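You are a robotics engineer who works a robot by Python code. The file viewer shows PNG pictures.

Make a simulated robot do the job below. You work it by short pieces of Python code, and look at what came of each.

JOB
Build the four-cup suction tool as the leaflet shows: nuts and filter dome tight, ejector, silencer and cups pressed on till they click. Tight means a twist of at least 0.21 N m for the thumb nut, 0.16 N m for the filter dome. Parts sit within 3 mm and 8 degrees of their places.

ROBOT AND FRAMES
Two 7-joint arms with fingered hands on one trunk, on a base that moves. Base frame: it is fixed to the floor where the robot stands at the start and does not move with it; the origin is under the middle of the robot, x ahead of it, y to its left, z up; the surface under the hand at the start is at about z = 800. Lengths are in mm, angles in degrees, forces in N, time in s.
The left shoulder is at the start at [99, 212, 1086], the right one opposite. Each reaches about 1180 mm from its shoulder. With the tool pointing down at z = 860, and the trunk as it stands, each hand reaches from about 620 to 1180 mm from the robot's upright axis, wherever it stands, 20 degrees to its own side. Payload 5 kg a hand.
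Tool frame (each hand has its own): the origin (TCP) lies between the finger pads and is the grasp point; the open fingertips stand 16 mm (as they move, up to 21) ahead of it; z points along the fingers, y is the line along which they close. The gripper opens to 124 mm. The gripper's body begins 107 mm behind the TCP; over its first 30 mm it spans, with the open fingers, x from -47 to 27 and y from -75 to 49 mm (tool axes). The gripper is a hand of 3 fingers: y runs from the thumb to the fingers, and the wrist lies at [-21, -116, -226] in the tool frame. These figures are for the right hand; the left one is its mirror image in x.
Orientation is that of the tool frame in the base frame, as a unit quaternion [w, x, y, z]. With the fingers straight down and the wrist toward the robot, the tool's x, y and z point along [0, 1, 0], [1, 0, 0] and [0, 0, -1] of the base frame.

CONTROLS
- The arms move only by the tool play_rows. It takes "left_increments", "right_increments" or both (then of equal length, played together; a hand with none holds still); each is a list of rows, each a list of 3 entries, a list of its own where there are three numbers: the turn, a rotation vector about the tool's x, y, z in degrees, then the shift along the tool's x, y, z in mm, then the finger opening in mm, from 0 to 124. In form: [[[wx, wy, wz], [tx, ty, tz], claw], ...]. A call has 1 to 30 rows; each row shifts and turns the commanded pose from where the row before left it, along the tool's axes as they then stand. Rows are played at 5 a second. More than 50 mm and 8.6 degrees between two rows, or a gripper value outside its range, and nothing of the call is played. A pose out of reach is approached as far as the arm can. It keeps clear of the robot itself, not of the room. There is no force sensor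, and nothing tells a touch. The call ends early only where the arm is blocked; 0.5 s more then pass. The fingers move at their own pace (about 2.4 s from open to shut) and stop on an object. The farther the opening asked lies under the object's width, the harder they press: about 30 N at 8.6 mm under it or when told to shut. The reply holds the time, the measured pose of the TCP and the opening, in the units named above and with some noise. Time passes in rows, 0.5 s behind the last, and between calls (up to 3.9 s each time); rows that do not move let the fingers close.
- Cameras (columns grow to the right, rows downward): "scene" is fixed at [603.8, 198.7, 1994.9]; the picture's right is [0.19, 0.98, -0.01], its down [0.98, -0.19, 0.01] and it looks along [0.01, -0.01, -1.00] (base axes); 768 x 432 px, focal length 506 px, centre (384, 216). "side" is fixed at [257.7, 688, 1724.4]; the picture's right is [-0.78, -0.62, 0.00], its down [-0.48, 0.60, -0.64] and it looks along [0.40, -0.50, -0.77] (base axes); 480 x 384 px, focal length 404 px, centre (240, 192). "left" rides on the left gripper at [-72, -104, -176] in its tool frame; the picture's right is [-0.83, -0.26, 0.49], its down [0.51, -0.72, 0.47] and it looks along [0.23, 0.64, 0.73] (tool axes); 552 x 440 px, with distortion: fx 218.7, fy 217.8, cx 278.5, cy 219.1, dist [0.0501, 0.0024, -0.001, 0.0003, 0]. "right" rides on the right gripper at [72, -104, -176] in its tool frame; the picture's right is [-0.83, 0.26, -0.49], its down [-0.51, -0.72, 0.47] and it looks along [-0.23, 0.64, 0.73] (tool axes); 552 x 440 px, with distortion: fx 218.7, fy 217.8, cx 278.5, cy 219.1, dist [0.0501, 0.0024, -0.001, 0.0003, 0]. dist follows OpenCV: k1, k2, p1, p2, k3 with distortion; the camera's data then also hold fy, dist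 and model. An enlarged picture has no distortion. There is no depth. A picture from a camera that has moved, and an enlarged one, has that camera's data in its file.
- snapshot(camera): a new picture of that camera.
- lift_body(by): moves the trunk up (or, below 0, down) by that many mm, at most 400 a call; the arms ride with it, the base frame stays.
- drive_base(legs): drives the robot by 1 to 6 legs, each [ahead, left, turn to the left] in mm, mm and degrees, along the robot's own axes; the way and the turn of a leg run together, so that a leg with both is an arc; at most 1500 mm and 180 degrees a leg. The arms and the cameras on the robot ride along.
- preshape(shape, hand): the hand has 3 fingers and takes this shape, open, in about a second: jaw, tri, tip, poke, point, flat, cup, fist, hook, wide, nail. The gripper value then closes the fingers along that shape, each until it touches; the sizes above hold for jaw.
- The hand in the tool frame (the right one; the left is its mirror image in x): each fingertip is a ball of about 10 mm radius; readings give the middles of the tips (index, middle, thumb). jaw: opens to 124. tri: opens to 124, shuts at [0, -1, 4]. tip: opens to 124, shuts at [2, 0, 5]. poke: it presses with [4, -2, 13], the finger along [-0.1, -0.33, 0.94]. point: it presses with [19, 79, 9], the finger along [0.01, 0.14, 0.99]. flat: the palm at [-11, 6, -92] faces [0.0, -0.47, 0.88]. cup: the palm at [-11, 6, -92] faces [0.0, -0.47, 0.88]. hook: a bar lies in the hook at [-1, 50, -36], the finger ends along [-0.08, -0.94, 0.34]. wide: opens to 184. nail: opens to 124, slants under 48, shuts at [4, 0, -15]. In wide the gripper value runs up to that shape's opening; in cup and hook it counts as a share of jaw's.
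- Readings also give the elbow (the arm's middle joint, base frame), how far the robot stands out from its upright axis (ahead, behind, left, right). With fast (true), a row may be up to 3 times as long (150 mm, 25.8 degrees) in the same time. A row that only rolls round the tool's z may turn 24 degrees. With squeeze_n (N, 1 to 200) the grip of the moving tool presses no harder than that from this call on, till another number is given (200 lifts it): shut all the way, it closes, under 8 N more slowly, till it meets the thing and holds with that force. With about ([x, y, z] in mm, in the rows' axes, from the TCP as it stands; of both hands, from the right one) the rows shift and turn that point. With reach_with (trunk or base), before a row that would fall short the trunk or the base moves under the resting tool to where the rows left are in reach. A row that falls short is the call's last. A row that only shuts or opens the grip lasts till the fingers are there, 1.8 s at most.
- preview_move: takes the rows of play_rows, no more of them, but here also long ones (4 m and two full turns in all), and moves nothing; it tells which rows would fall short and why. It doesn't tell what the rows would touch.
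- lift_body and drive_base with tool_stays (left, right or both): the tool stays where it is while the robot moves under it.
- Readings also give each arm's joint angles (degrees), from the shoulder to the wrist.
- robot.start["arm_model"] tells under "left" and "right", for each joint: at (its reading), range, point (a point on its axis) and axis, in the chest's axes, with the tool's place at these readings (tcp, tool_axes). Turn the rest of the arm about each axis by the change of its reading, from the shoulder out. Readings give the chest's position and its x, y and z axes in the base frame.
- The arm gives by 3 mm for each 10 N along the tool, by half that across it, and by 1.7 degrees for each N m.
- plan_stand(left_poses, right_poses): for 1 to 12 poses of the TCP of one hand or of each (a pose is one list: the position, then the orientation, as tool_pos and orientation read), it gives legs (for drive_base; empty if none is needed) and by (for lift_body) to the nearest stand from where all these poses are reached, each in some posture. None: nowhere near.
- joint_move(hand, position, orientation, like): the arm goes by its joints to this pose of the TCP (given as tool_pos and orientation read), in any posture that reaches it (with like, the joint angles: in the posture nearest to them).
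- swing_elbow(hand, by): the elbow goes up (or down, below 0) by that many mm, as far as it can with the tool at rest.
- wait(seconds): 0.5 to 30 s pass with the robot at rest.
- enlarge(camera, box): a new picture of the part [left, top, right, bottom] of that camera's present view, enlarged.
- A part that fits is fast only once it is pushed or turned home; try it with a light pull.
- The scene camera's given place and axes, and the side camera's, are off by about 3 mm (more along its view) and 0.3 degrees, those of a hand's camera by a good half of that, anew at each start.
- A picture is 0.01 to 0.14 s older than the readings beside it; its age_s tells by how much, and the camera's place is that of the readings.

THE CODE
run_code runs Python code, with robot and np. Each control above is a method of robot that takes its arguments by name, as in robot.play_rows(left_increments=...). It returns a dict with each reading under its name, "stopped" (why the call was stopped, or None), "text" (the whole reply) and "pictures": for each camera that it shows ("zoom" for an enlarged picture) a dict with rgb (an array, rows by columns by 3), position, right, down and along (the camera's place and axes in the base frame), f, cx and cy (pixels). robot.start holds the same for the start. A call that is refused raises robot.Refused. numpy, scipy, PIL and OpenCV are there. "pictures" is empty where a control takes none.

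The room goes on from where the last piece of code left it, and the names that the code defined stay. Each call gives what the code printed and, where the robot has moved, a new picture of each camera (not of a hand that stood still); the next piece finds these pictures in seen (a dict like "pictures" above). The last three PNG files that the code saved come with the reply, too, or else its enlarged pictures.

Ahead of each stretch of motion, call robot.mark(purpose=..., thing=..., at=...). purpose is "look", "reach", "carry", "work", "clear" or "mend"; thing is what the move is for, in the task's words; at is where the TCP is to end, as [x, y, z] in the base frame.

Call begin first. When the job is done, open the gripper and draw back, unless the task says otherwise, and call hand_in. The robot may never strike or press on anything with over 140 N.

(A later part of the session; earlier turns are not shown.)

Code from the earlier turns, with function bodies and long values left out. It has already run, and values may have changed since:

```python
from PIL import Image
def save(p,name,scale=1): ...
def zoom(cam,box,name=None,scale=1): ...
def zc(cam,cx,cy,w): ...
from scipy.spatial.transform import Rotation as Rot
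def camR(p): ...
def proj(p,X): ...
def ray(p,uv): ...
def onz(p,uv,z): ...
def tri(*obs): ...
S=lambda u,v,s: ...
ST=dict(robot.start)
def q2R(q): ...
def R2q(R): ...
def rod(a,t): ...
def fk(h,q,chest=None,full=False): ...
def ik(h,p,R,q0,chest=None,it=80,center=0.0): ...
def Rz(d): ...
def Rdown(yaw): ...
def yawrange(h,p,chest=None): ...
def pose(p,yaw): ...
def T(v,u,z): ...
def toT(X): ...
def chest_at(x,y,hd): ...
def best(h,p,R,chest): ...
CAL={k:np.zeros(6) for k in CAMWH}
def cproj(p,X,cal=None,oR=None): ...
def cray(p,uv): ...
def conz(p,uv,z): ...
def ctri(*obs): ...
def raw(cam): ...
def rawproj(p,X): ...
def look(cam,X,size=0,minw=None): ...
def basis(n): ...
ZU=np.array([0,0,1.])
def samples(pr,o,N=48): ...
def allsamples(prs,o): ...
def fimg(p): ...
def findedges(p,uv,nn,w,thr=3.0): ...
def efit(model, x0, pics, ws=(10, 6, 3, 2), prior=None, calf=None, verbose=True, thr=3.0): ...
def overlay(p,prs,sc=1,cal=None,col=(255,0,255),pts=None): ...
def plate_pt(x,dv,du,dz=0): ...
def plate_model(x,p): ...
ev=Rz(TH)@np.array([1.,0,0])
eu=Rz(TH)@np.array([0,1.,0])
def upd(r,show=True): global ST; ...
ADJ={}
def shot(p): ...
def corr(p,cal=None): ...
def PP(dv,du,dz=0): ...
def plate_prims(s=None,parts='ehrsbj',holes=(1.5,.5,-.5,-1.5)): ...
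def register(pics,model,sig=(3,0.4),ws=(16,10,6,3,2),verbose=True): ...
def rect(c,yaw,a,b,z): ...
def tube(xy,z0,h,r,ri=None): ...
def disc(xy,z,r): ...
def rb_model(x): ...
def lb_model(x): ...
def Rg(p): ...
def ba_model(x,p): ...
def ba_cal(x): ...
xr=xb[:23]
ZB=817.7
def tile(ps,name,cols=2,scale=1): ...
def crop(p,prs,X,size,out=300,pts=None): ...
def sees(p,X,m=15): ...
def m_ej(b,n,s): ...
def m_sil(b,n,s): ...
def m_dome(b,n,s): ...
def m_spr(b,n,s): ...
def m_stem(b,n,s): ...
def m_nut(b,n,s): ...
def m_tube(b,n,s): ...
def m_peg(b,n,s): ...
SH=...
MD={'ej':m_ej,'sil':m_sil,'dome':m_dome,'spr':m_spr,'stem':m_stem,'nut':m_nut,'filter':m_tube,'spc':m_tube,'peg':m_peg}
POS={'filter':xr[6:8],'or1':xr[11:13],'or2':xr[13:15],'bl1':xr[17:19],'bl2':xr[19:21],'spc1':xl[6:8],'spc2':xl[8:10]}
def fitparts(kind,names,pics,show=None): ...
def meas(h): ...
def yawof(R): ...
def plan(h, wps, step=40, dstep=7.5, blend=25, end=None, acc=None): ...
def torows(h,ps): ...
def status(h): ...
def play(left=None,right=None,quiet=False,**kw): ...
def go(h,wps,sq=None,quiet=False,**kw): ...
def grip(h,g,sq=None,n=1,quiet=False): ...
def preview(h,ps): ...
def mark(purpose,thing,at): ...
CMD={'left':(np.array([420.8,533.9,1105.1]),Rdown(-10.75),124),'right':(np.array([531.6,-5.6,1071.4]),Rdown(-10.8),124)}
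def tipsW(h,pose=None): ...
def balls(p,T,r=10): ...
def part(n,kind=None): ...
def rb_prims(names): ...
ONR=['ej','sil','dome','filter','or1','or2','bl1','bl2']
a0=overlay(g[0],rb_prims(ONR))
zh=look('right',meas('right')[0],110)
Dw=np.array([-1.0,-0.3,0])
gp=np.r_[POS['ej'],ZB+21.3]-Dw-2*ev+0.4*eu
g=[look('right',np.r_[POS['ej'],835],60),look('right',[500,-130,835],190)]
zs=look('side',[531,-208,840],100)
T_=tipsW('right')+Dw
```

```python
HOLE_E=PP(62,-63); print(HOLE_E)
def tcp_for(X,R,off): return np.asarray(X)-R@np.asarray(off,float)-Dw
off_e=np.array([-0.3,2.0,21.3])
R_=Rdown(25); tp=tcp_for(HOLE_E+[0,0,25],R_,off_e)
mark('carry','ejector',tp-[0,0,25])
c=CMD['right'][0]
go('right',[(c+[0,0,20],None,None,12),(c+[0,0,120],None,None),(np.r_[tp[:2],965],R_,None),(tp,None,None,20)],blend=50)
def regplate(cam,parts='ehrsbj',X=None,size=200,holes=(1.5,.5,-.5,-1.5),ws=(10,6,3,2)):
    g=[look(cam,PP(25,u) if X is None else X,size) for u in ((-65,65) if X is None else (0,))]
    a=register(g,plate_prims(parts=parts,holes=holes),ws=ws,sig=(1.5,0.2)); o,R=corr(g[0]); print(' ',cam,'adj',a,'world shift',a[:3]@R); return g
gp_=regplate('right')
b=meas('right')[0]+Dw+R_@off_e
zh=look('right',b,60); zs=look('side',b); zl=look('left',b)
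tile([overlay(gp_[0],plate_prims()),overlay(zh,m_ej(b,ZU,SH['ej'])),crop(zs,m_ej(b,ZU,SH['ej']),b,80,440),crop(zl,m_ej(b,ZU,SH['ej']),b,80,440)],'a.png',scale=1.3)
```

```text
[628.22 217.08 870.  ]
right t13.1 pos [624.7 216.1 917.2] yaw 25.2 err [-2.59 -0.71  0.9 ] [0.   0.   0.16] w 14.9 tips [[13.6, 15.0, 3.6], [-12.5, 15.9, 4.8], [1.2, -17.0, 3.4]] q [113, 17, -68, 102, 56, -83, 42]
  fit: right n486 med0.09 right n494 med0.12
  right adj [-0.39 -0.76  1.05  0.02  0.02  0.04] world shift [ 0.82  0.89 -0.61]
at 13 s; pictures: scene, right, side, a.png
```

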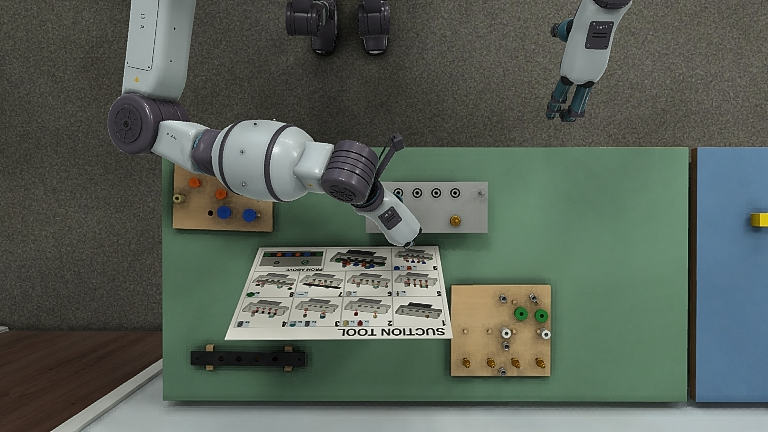

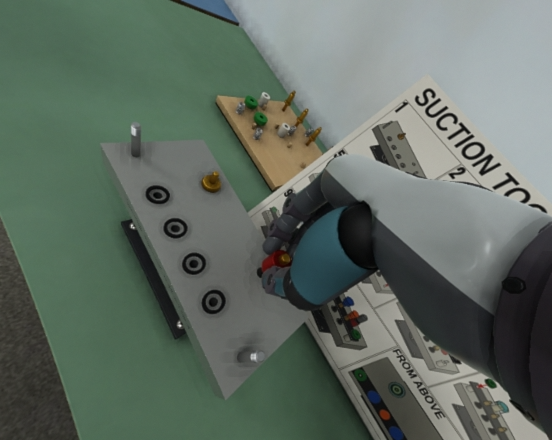

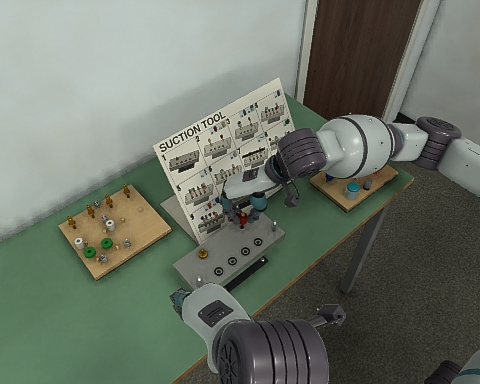

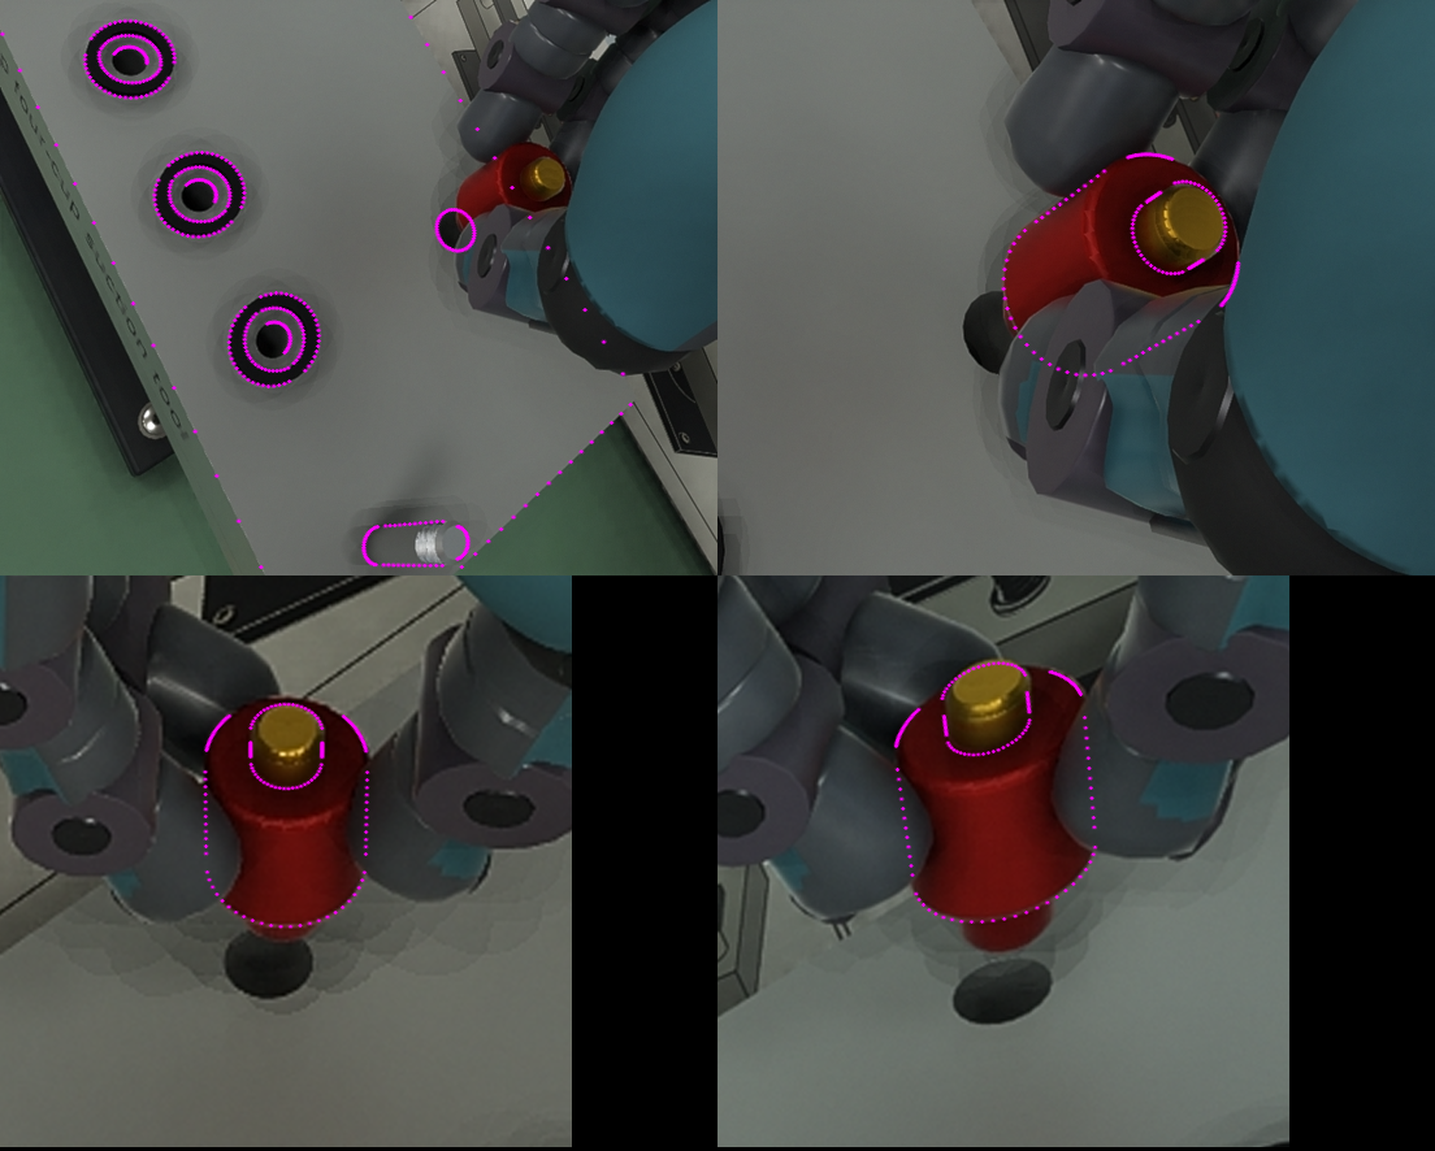

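```python
lib4=r'''
def capsules(h):
    p,R=meas(h); p=p+Dw; t=np.array(ST[h+'_fingertips'],float); out=[]
    for i in range(3):
        s=1 if i<2 else -1; a=t[i]; k1=a+[0,s*14,-14]; k2=k1+[0,s*8,-30]
        out+=[(a,k1,9.3),(k1,k2,10.5)]
    out.append((t[2]+[0,-24,-50],t[2]+[0,-30,-95],19))
    return [(R@a+p,R@b+p,r) for a,b,r in out]
def occl(p,caps):
    def f(e,X):
        o=corr(p)[0]; d=X-o; L=np.linalg.norm(d,axis=1); d=d/L[:,None]; ok=np.ones(len(X),bool)
        for a,b,r in caps:
            for s in np.linspace(0,1,5):
                c=a+(b-a)*s-o; t=d@c; q=c@c-t*t; hit=q<r*r
                ok&=~(hit&(t-np.sqrt(np.maximum(r*r-q,0))<L))
        return ok
    return f
def axis(x): return Rot.from_rotvec(np.radians([x[3],x[4],0])).apply(ZU)
def fitpose(model,b0,pics,h=None,t0=(0,0),zsig=1.0,tsig=4,ws=(8,5,3,2),extra=None,esig=3,caps=(),size=70,name='a.png',dz=10):
    cs=(capsules(h) if h else [])+list(caps)
    for p in pics:
        if cs: p['mask']=occl(p,cs)
    ex=[] if extra is None else list(extra); x0=np.r_[b0,t0,ex]
    mod=(lambda x,p:model(x[:3],axis(x))) if extra is None else (lambda x,p:model(x[:3],axis(x),x[5:]))
    x=efit(mod,x0,pics,ws=ws,prior=(x0,np.r_[4,4,zsig,tsig,tsig,np.ones(len(ex))*esig]))
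    if name: tile([crop(p,mod(x,p),x[:3]+dz*ZU,size,400) for p in pics],name,cols=len(pics))
    return x
def views(X,cams=('right','side','left'),**kw):
    out=[]
    for c in cams:
        if c in('left','right'): regplate(c,**kw)
        out.append(look(c,X,60))
    return out
def regplate(cam,parts='ehrsbj',holes=(1.5,.5,-.5,-1.5),ws=(10,6,3,2),h=None,caps=(),verbose=False):
    g=[look(cam,PP(25,u),200) for u in (-65,65)]
    if h or caps:
        for p in g: p['mask']=occl(p,(capsules(h) if h else [])+list(caps))
    a=register(g,plate_prims(parts=parts,holes=holes),ws=ws,sig=(1.5,0.2),verbose=verbose); o,R=corr(g[0]); print(' ',cam,'adj',a); return g
'''
open('lib4.py','w').write(lib4); exec(lib4)
def ej_full(b,n,e): return m_ej(b,n,SH['ej'])+[('c',b-n*e[0],n,e[1],(-60,60)),('c',b+n*(SH['ej'][1]-.3),n,SH['ej'][0],(-60,60))][:1]
V=views(b)
x=fitpose(ej_full,b,V,'right',extra=[12,5.8]); print(x,'foot - hole',x[:3]-axis(x)*x[5]-HOLE_E, 'off',R_.T@(x[:3]-meas('right')[0]-Dw))
```

```text
right adj [-0.37 -0.79  1.05  0.02  0.01  0.04]
  left adj [-0.14  0.55 -0.35 -0.01 -0.   -0.05]
  fit: right n122 med0.38 side n164 med0.29 left n165 med0.42
[625.94 216.71 895.93   0.88  -0.93  11.67   5.54] foot - hole [-2.1  -0.2  14.26] off [-0.12  2.41 21.27]
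at 13 s; pictures: a.png
```

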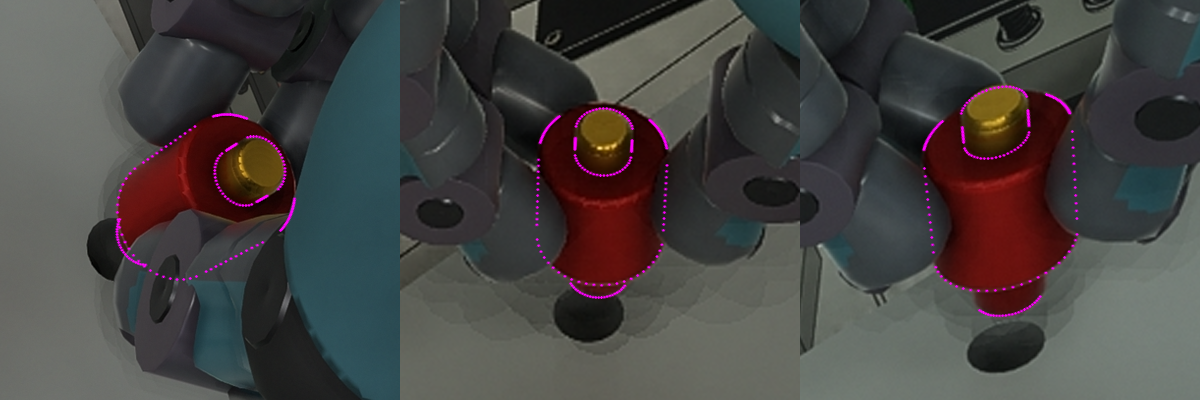

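```python
def rel(h,d,g=None,step=15,R=None,sq=None,quiet=False,**kw): return go(h,[(CMD[h][0]+np.array(d,float),R,g)],step=step,sq=sq,quiet=quiet,**kw)
rel('right',[2.2,0.3,-12.5])
b=x[:3]+[2.2,0.3,-12.5]
V=views(b)
x=fitpose(ej_full,b,V,'right',t0=x[3:5],extra=[11.7,5.6],esig=0.1); print(x,'foot - hole',x[:3]-axis(x)*x[5]-HOLE_E, 'off',R_.T@(x[:3]-meas('right')[0]-Dw))
```

```text
right t14.0 pos [627.2 217.5 905.2] yaw 25.2 err [-2.29  0.39  1.4 ] [0.   0.   0.16] w 14.9 tips [[13.6, 15.0, 3.6], [-12.5, 15.9, 4.8], [1.2, -17.0, 3.4]] q [112, 17, -68, 102, 55, -82, 42]
  right adj [-0.99  0.22  0.39  0.1   0.04  0.01]
  left adj [-0.22  0.58 -0.38 -0.01  0.   -0.05]
  fit: right n113 med0.39 side n168 med0.24 left n165 med0.49
[628.17 217.01 883.45   0.85  -0.93  11.7    5.6 ] foot - hole [0.14 0.09 1.75] off [-1.01  1.7  21.75]
at 14 s; pictures: scene, right, side, a.png
```

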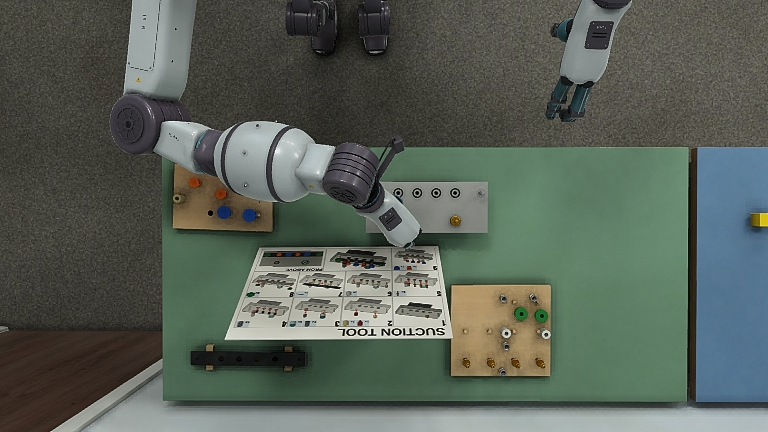

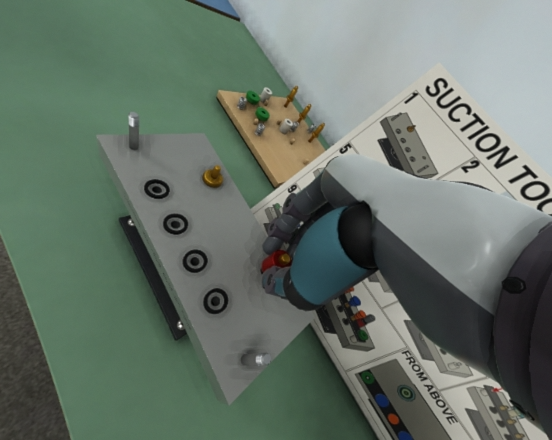

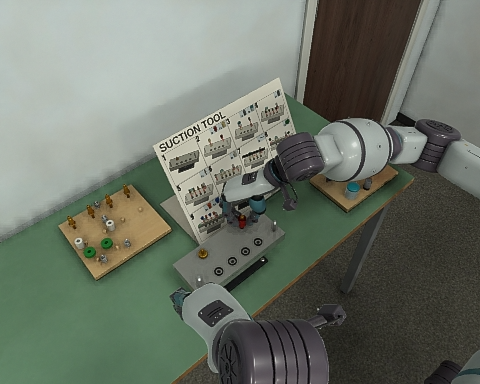

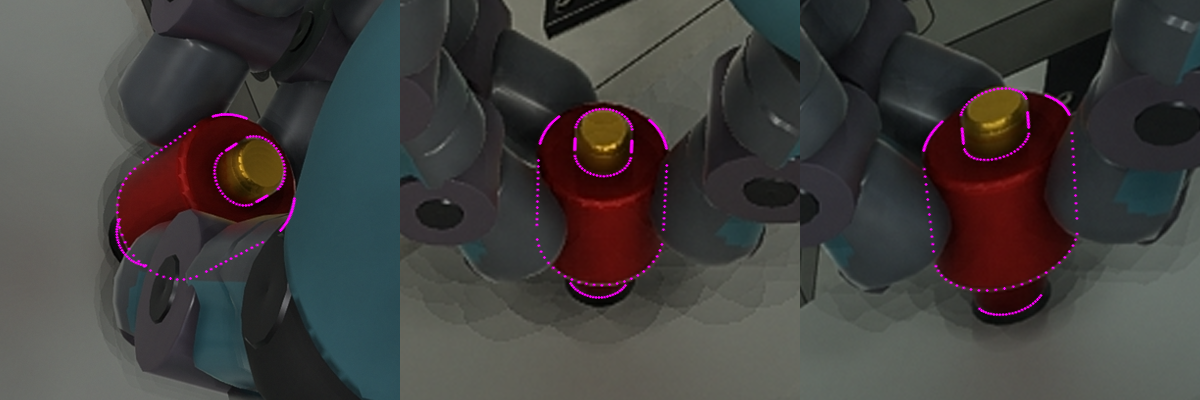

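```python
mark('work','ejector',CMD['right'][0]+[0,0,-13.5])
rel('right',[0,0,-19],step=4)
b=HOLE_E+[0,0,0.5]
V=views(b)
x=fitpose(lambda b,n:m_ej(b,n,SH['ej']),b,V,'right',zsig=3); print(x,'b - hole',x[:3]-HOLE_E, 'off',R_.T@(x[:3]-meas('right')[0]-Dw))
def camz(h):
    p=raw(h); return corr(p)[0]-CMD[h][0]
print('cam - cmd',camz('right'))
```

```text
right t15.3 pos [626.8 217.  893.3] yaw 25.2 err [-2.69 -0.11  8.5 ] [ 0.04 -0.57  0.16] w 14.7 tips [[11.8, 15.1, 4.7], [-12.5, 15.9, 4.8], [-0.1, -15.3, 3.0]] q [112, 17, -69, 102, 54, -81, 42]
  right adj [-1.59  0.08  0.34  0.06 -0.03  0.01]
  left adj [ 1.18  0.18 -0.63  0.03  0.16  0.02]
  fit: right n112 med0.39 side n142 med0.22 left n142 med0.37
[628.31 217.26 873.81  -0.18  -0.58] b - hole [0.09 0.18 3.81] off [-0.55  2.51 19.49]
cam - cmd [-134.19   21.29  185.42]
at 15 s; pictures: scene, right, side, a.png
```

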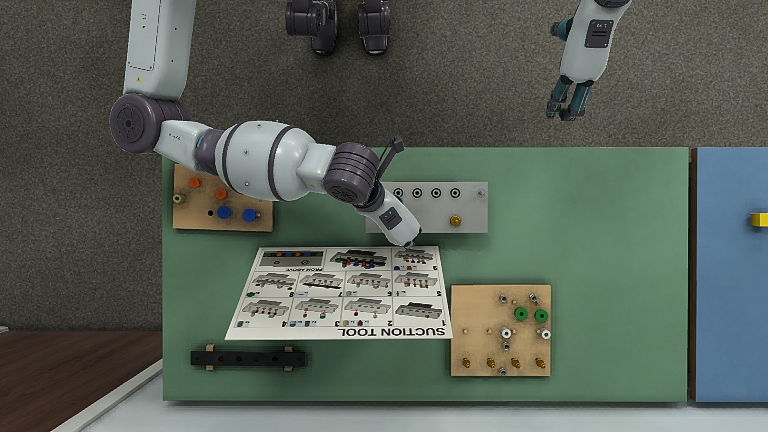

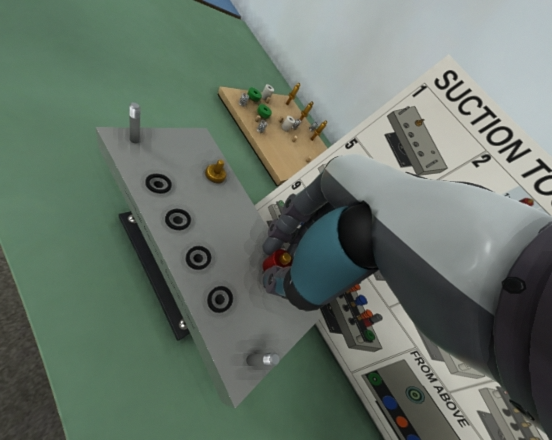

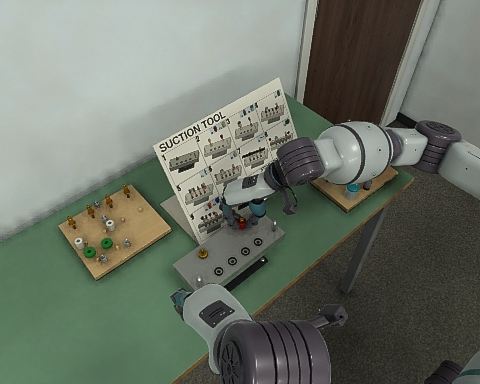

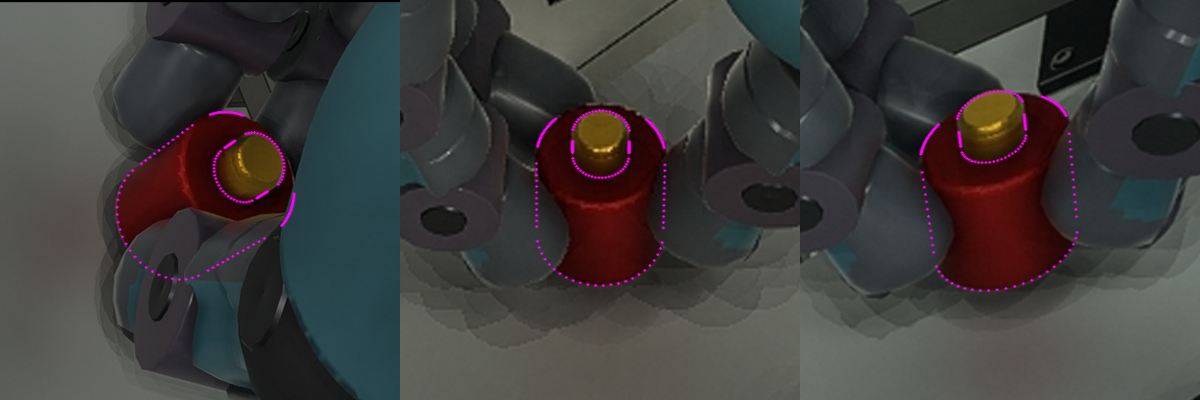

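```python
rel('right',[0,0,-5],step=2.5,sq=40)
b=HOLE_E+[0,0,1.5]
V=views(b)
x=fitpose(lambda b,n:m_ej(b,n,SH['ej']),b,V,'right',zsig=3,ws=(10,6,3,2)); print(x,'b - hole',x[:3]-HOLE_E, 'off',R_.T@(x[:3]-meas('right')[0]-Dw))
print('cam - cmd',camz('right'))
```

```text
right t15.9 pos [627.3 217.2 888.5] yaw 25.2 err [-2.19  0.09  8.7 ] [ 0.04 -0.57  0.16] w 14.6 tips [[11.7, 14.5, 5.1], [-12.5, 15.9, 4.8], [-0.1, -15.3, 3.0]] q [112, 17, -69, 102, 54, -81, 42]
  right adj [-1.52  0.04  0.72  0.07 -0.03  0.02]
  left adj [ 1.16  0.14 -0.64  0.03  0.16  0.03]
  fit: right n113 med0.40 side n142 med0.24 left n140 med0.29
[628.23 217.34 870.02   0.48   0.24] b - hole [0.   0.25 0.02] off [-0.42  1.93 18.48]
cam - cmd [-133.58   20.89  186.49]
at 16 s; pictures: scene, right, side, a.png
```

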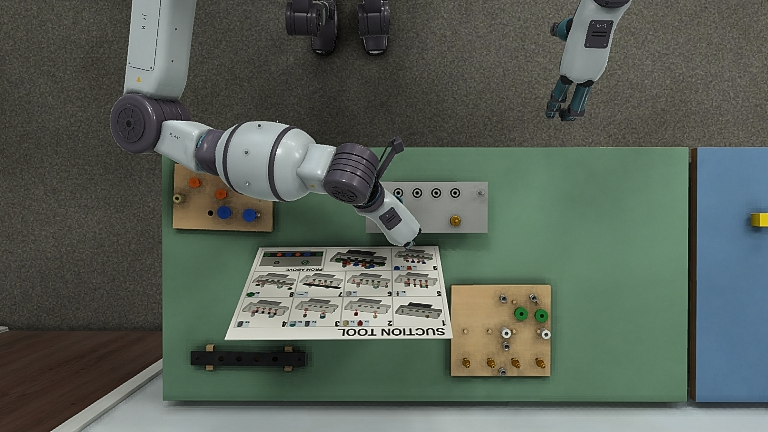

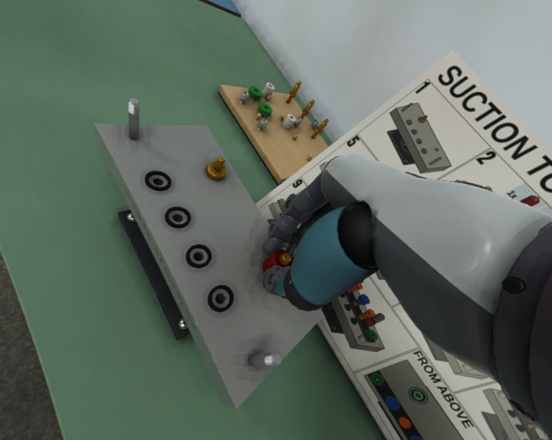

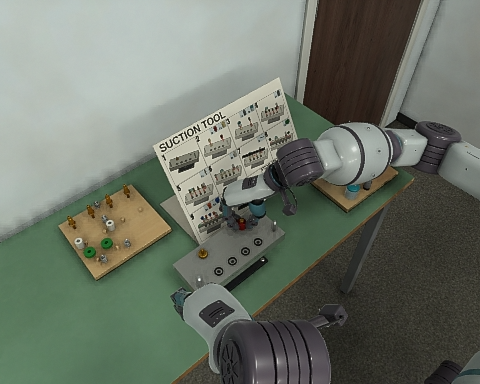

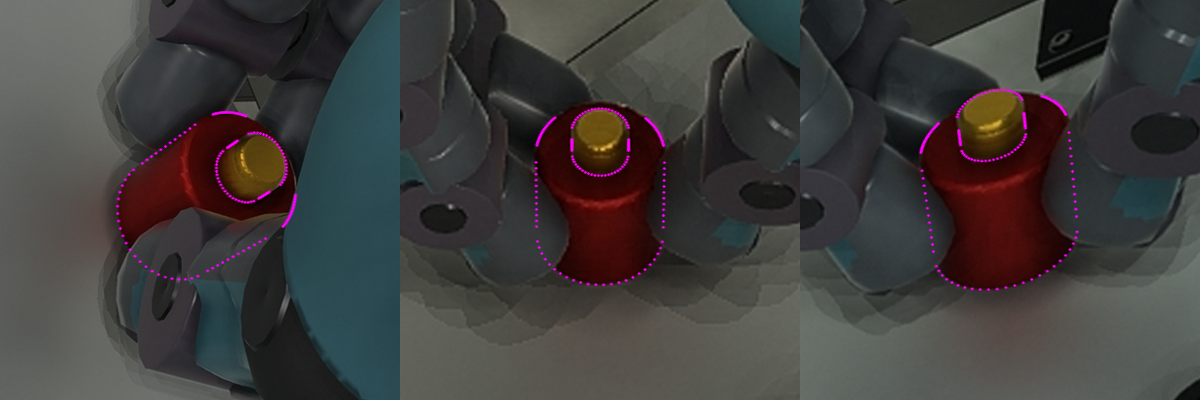

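```python
rel('right',[0,0,11],step=6)
b=HOLE_E+[0,0,0.5]
V=views(b,('right','side'))
x=fitpose(lambda b,n:m_ej(b,n,SH['ej']),b,V,'right',zsig=3,name=None); print(x,'b - hole',x[:3]-HOLE_E, 'off',R_.T@(x[:3]-meas('right')[0]-Dw))
print('cam - cmd',camz('right'))
```

```text
right t16.7 pos [628.1 217.3 889.6] yaw 25.2 err [-1.39  0.19 -1.2 ] [0.   0.   0.16] w 13.5 tips [[13.2, 14.9, 4.4], [-12.5, 15.8, 3.9], [-0.1, -15.3, 3.0]] q [112, 17, -69, 102, 54, -81, 42]
  right adj [-2.09  0.52 -0.07  0.01 -0.1   0.03]
  fit: right n102 med0.35 side n144 med0.20
[628.28 217.29 869.95   0.41   0.13] b - hole [ 0.05  0.21 -0.05] off [-0.23  1.19 19.65]
cam - cmd [-132.26   21.24  176.99]
at 17 s; pictures: scene, side, 159_zoom.png, 160_zoom.png, 162_zoom.png
```

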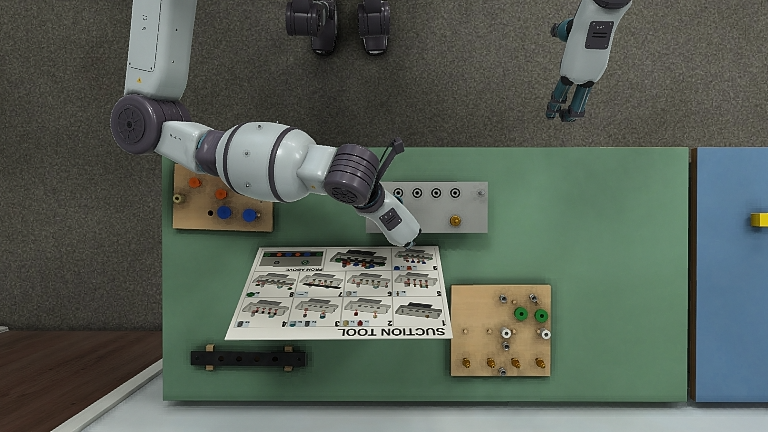

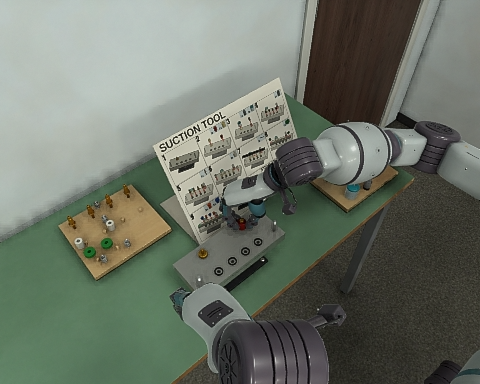

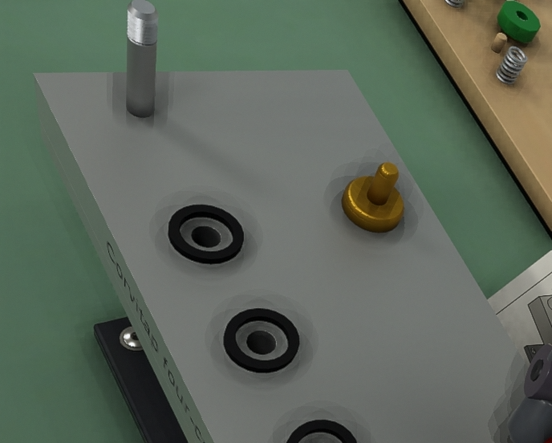

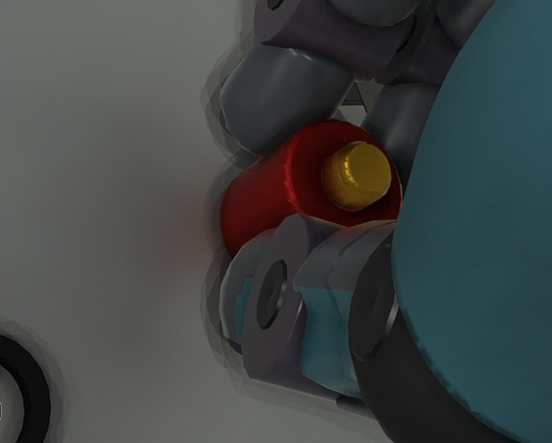

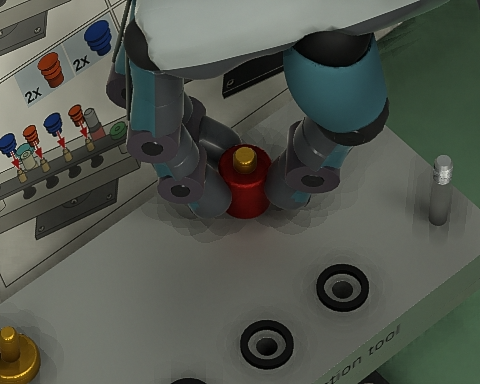

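```python
o,Rc=corr(V[0]); Rt=Rdown(25.16); tp=x[:3]-Rt@np.array([-0.4,2.0,0]); tp[2]=889.8; t1=Rc@(tp-o); M1=Rc@Rt
o,Rc=corr(g[0]); Rt=Rdown(-10.87); tp=np.r_[POS['ej'],0]-Rt@np.array([-0.4,2.0,0]); tp[2]=839.0; t2=Rc@(tp-o); M2=Rc@Rt
print(t1,t2,np.degrees(Rot.from_matrix(M1.T@M2).as_rotvec()))
TC={'right':((t1+t2)/2,Rot.from_matrix([M1,M2]).mean().as_matrix())}
def vtool(h):
    o,Rc=corr(raw(h)); return o+Rc.T@TC[h][0],Rc.T@TC[h][1]
def vcentre(r): 
    Re=r+7.65; return (Re-np.sqrt(Re*Re-12.2**2))/2-0.25
def blank(): Image.new('RGB',(8,8)).save('a.png')
print(vcentre(11.15),vcentre(9.5))
ONR.remove('ej')
mark('clear','ejector',CMD['right'][0]+[0,0,50])
c=CMD['right'][0].copy()
play(right=[(c-[0,0,1.5],CMD['right'][1],38)]*1+[(c-[0,0,1.5],CMD['right'][1],38)],quiet=True)
Rf=Rdown(-5); off_f=np.array([-0.4,vcentre(9.5),21.3]); gp=tcp_for(np.r_[POS['filter'],ZB],Rf,off_f)
mark('reach','filter element',gp)
go('right',[(c+[0,0,75],None,38,25),(np.r_[gp[:2],950],Rf,38),(gp+[0,0,32],None,38,25)],blend=50)
def regrb(h='right',X=None):
    g=[look(h,X if X is not None else meas(h)[0]-[0,0,40],130),look(h,[500,-150,835],220)]
    for p in g: p['mask']=occl(p,capsules(h))
    print(' adj',register(g,rb_prims(ONR),ws=(10,6,3,2),sig=(1.5,.2))); return g
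g=regrb(); vt=vtool('right'); print('vtool',vt[0],'minus meas',vt[0]-meas('right')[0],'minus cmd',vt[0]-CMD['right'][0],'goal',np.r_[POS['filter'],ZB]-Rf@off_f)
tile([overlay(p,rb_prims(ONR)) for p in g],'a.png')
```

```text
[  1.18  43.12 216.67] [  1.93  42.18 216.93] [-0.07 -0.1   0.12]
1.9980771816245095 2.2983404775116094
right t22.1 pos [ 482.9 -265.6  870.3] yaw -5.1 err [-1.19  2.25 -0.7 ] [ 0.25  0.07 -0.11] w 37.6 tips [[12.9, 27.4, 5.0], [-13.4, 29.9, 4.3], [0.0, -30.5, 3.3]] q [96, 72, -55, 123, 62, -72, 43]
  fit: right n200 med0.36 right n546 med0.23
 adj [-0.7   0.52  0.29 -0.03 -0.06 -0.07]
vtool [ 481.79 -267.01  871.  ] minus meas [-1.11 -1.41  0.7 ] minus cmd [-2.3   0.84  0.  ] goal [ 483.09 -268.15  839.  ]
at 22 s; pictures: scene, right, side, a.png
```

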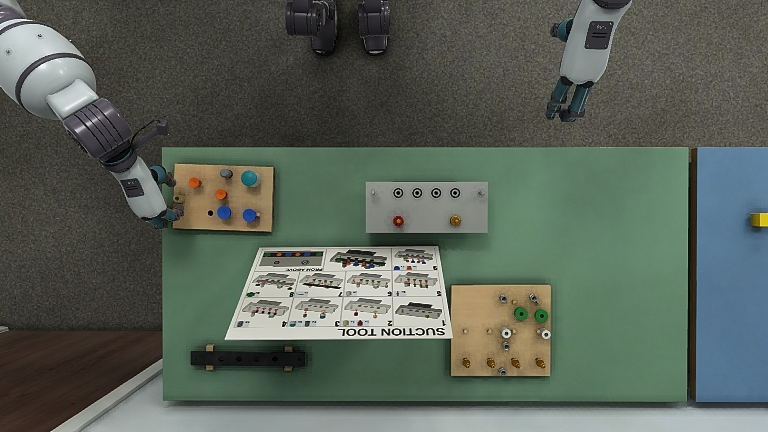

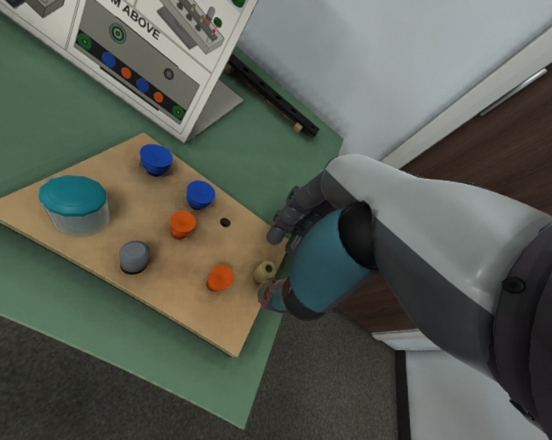

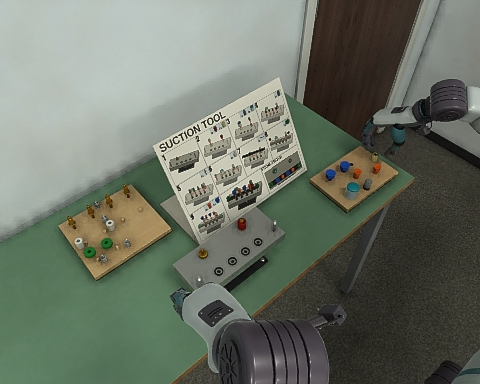

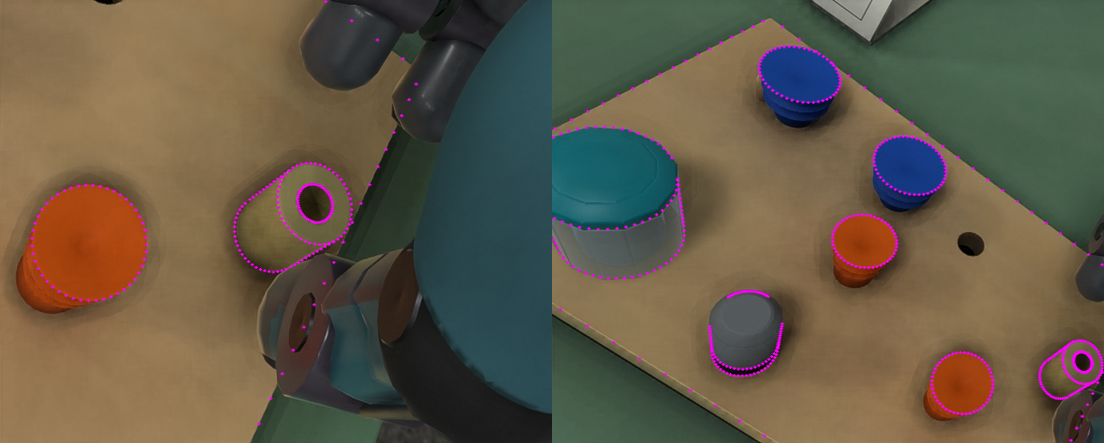

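```python
d=np.r_[POS['filter'],ZB]-Rf@off_f-vt[0]; c=CMD['right'][0].copy()
go('right',[(c+[d[0],d[1],-12],None,30),(c+d,None,30)],step=14,quiet=True)
grip('right',0,sq=10)
zf=look('right',np.r_[POS['filter'],830],60)
POST=PP(62,63,23); R_=Rdown(25)
EO=np.array([-2.9,-0.2,1.1])  # seen minus commanded near the plate
tp=POST+[0,0,8]-R_@off_f-EO
mark('carry','filter element',tp-[0,0,25])
c=CMD['right'][0].copy()
go('right',[(c+[0,0,15],None,None,12),(c+[0,0,125],None,None),(np.r_[tp[:2],970],R_,None),(tp,None,None,20)],blend=50)
PARTS='ehrsb'
b=POST+[0,0,8]
V=views(b+[0,0,5],parts=PARTS,h='right')
mf=lambda b,n:m_tube(b,n,SH['filter'])
x=fitpose(mf,b,V,'right',ws=(14,8,5,3,2)); vt=vtool('right'); print(x,'b - post',x[:3]-POST,'off',vt[1].T@(x[:3]-vt[0]),'vt-cmd',vt[0]-CMD['right'][0])
```

```text
right t25.0 pos [ 482.8 -267.4  839.5] yaw -5.1 err [-2.59  1.59  0.5 ] [ 0.25  0.07 -0.11] w 9.4 tips [[11.6, 13.5, 4.6], [-12.8, 12.2, 4.1], [-0.2, -13.9, 3.1]] q [94, 73, -56, 122, 59, -70, 44]
right t30.0 pos [651.  341.2 921.2] yaw 25.1 err [-1.27  0.72  0.  ] [ 0.13 -0.22  0.07] w 7.8 tips [[12.7, 12.7, 4.9], [-12.2, 12.3, 4.1], [-0.2, -13.9, 3.1]] q [116, 3, -71, 89, 53, -82, 44]
  right adj [-1.53 -0.18  0.37  0.09 -0.11 -0.07]
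  left adj [ 0.85  0.14 -0.25  0.01  0.09  0.  ]
  fit: right n86 med0.29 side n109 med0.26 left n103 med0.46
[651.91 341.67 899.79  -1.68   1.6 ] b - post [0.29 0.77 6.79] off [-0.19  0.74 21.34] vt-cmd [-1.15  0.97 -0.07]
at 30 s; pictures: scene, right, side, a.png
```

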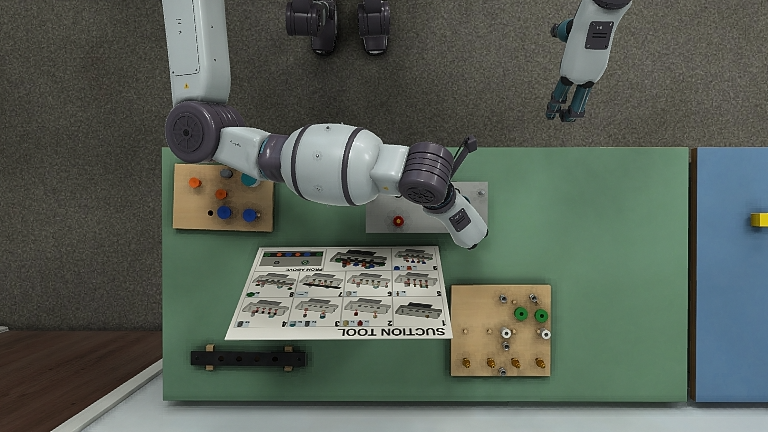

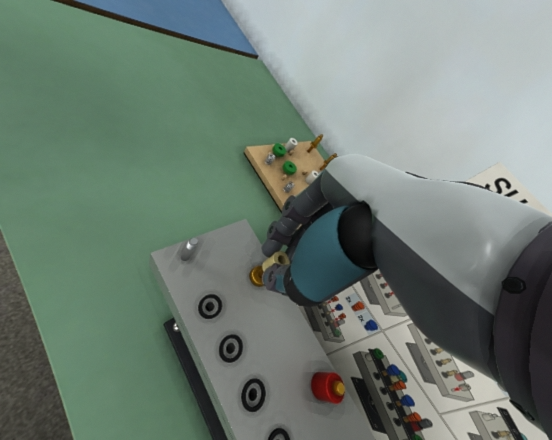

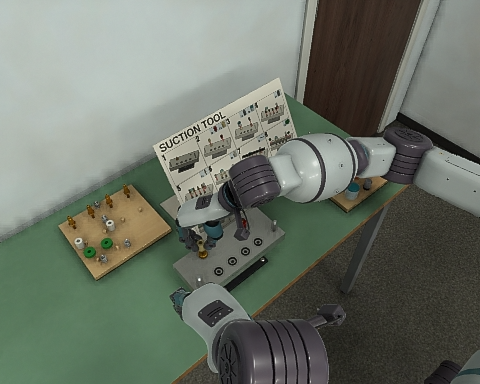

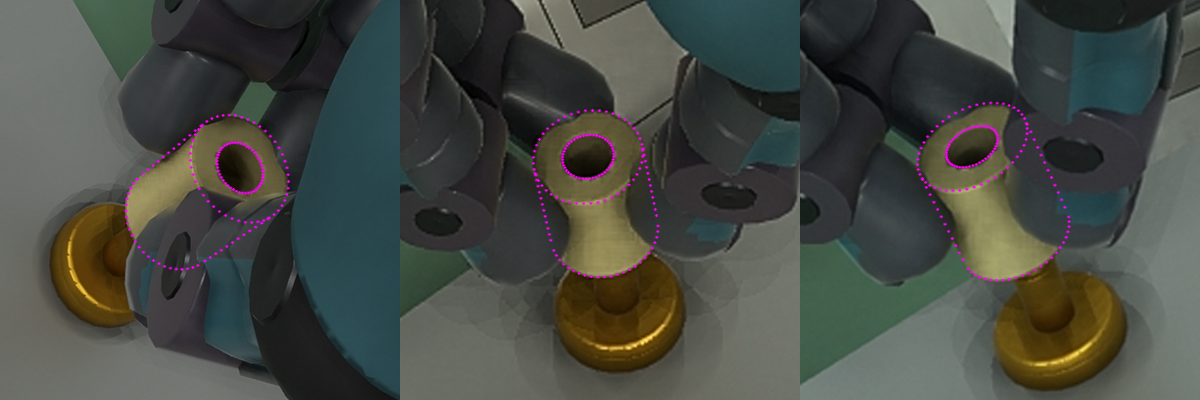

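```python
def aligned(h,x,target,eo=None,tilt=True,dyaw=0):
    n=axis(x); ax=np.cross(n,ZU); Q=Rot.from_rotvec(ax/(np.linalg.norm(ax)+1e-12)*np.arcsin(min(1,np.linalg.norm(ax)))).as_matrix() if tilt else np.eye(3)
    Q=Rz(dyaw)@Q
    eo=(vtool(h)[0]-CMD[h][0]) if eo is None else eo
    return np.asarray(target)+Q@(CMD[h][0]+eo-x[:3])-eo,Q@CMD[h][1]
p1,R1=aligned('right',x,POST+[0,0,3])
go('right',[(p1,R1,None,5),(p1-[0,0,20],None,None,5)],blend=1)
b=POST-[0,0,17]
V=views(b+[0,0,5],parts='ehrs',h='right')
x=fitpose(mf,b,V,'right',ws=(10,6,3,2),zsig=3); vt=vtool('right'); print(x,'b - post',x[:3]-POST,'off',vt[1].T@(x[:3]-vt[0]),'vt-cmd',vt[0]-CMD['right'][0])
```

```text
right t31.7 pos [650.9 340.  898.4] yaw 25.0 err [-0.48  0.91  1.04] [ 0.01 -0.02  0.  ] w 7.8 tips [[12.7, 12.7, 4.9], [-12.2, 12.3, 4.1], [-0.2, -13.9, 3.1]] q [114, 4, -72, 91, 50, -79, 46]
  right adj [-1.31  0.18  0.5   0.06 -0.08 -0.02]
  left adj [ 0.79  0.13 -0.11  0.01  0.12  0.  ]
  fit: right n88 med0.52 side n111 med0.44 left n105 med0.29
[651.01 340.37 876.85   0.05   1.62] b - post [ -0.61  -0.52 -16.15] off [-0.14  0.56 21.91] vt-cmd [-1.52  0.55  1.37]
at 32 s; pictures: scene, right, side, a.png
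```

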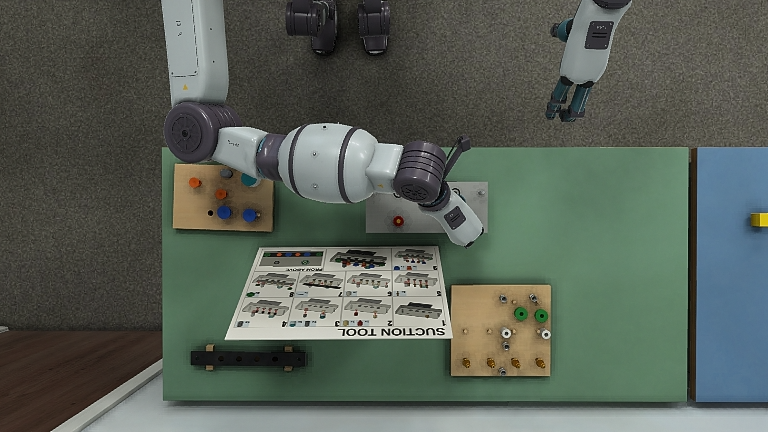

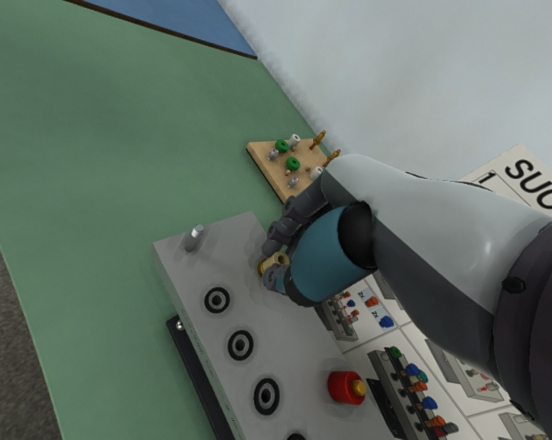

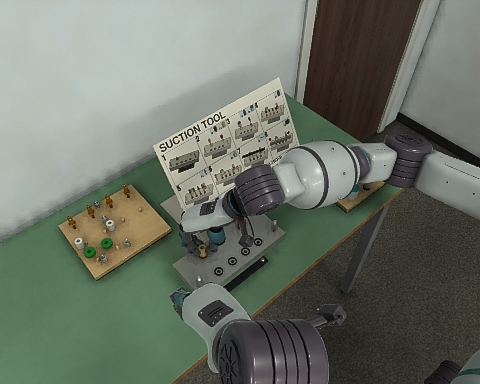

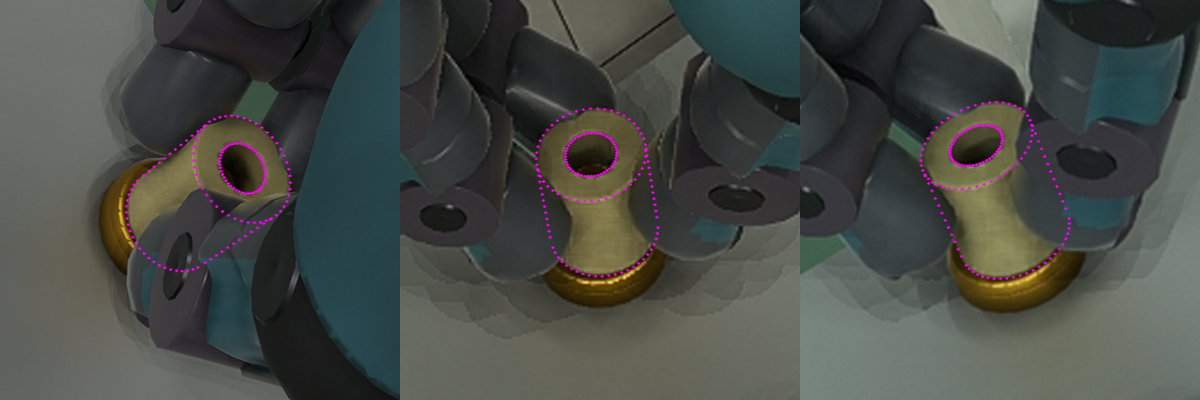

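```python
def release(h,thing,g,n=2,dz=0):
    mark('clear',thing,CMD[h][0]+[0,0,60]); play(**{h:[(CMD[h][0]+[0,0,dz],CMD[h][1],g)]},quiet=True)
ONR.remove('filter')
release('right','filter element',30)
c=CMD['right'][0].copy()
Rd=Rdown(25); off_d=np.array([-0.4,vcentre(17.4),32.5]); EB=np.array([-2.3,0.8,0])
goal=np.r_[POS['dome'],ZB]-Rd@off_d; gp=goal-EB
mark('reach','filter dome',gp)
go('right',[(c+[0,0,75],None,30,25),(np.r_[gp[:2],965],Rd,52),(gp+[0,0,32],None,52,25)],blend=50)
g=regrb(); vt=vtool('right'); print('vtool',vt[0],'minus meas',vt[0]-meas('right')[0],'minus cmd',vt[0]-CMD['right'][0],'goal',goal)
zs=look('side',POST); zl=look('left',POST,60); regplate('left',parts='ehrs')
x=fitpose(mf,POST-[0,0,17],[zs,zl,look('scene',POST)],zsig=3,name='b.png'); print(x[:3]-POST,x[3:])
tile([overlay(p,rb_prims(ONR)) for p in g],'a.png')
```

```text
right t37.4 pos [470.9 -95.2 884.7] yaw 25.1 err [-1.95  0.86  2.5 ] [-0.06 -0.1   0.07] w 51.7 tips [[11.5, 35.2, 4.9], [-12.0, 34.7, 4.7], [0.1, -37.1, 2.5]] q [99, 60, -54, 128, 69, -74, 27]
  fit: right n109 med0.38 right n133 med0.32
 adj [-0.36 -1.03  0.4   0.04 -0.01 -0.  ]
vtool [470.33 -96.61 884.72] minus meas [-0.57 -1.41  0.02] minus cmd [-2.52 -0.55  2.52] goal [470.55 -95.26 850.2 ]
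  left adj [ 0.81  0.18 -0.13  0.01  0.11  0.  ]
  fit: side n144 med0.23 left n143 med0.30 scene n144 med0.27
[ -0.35  -0.67 -16.31] [-0.4   0.01]
at 37 s; pictures: scene, right, side, b.png, a.png
```

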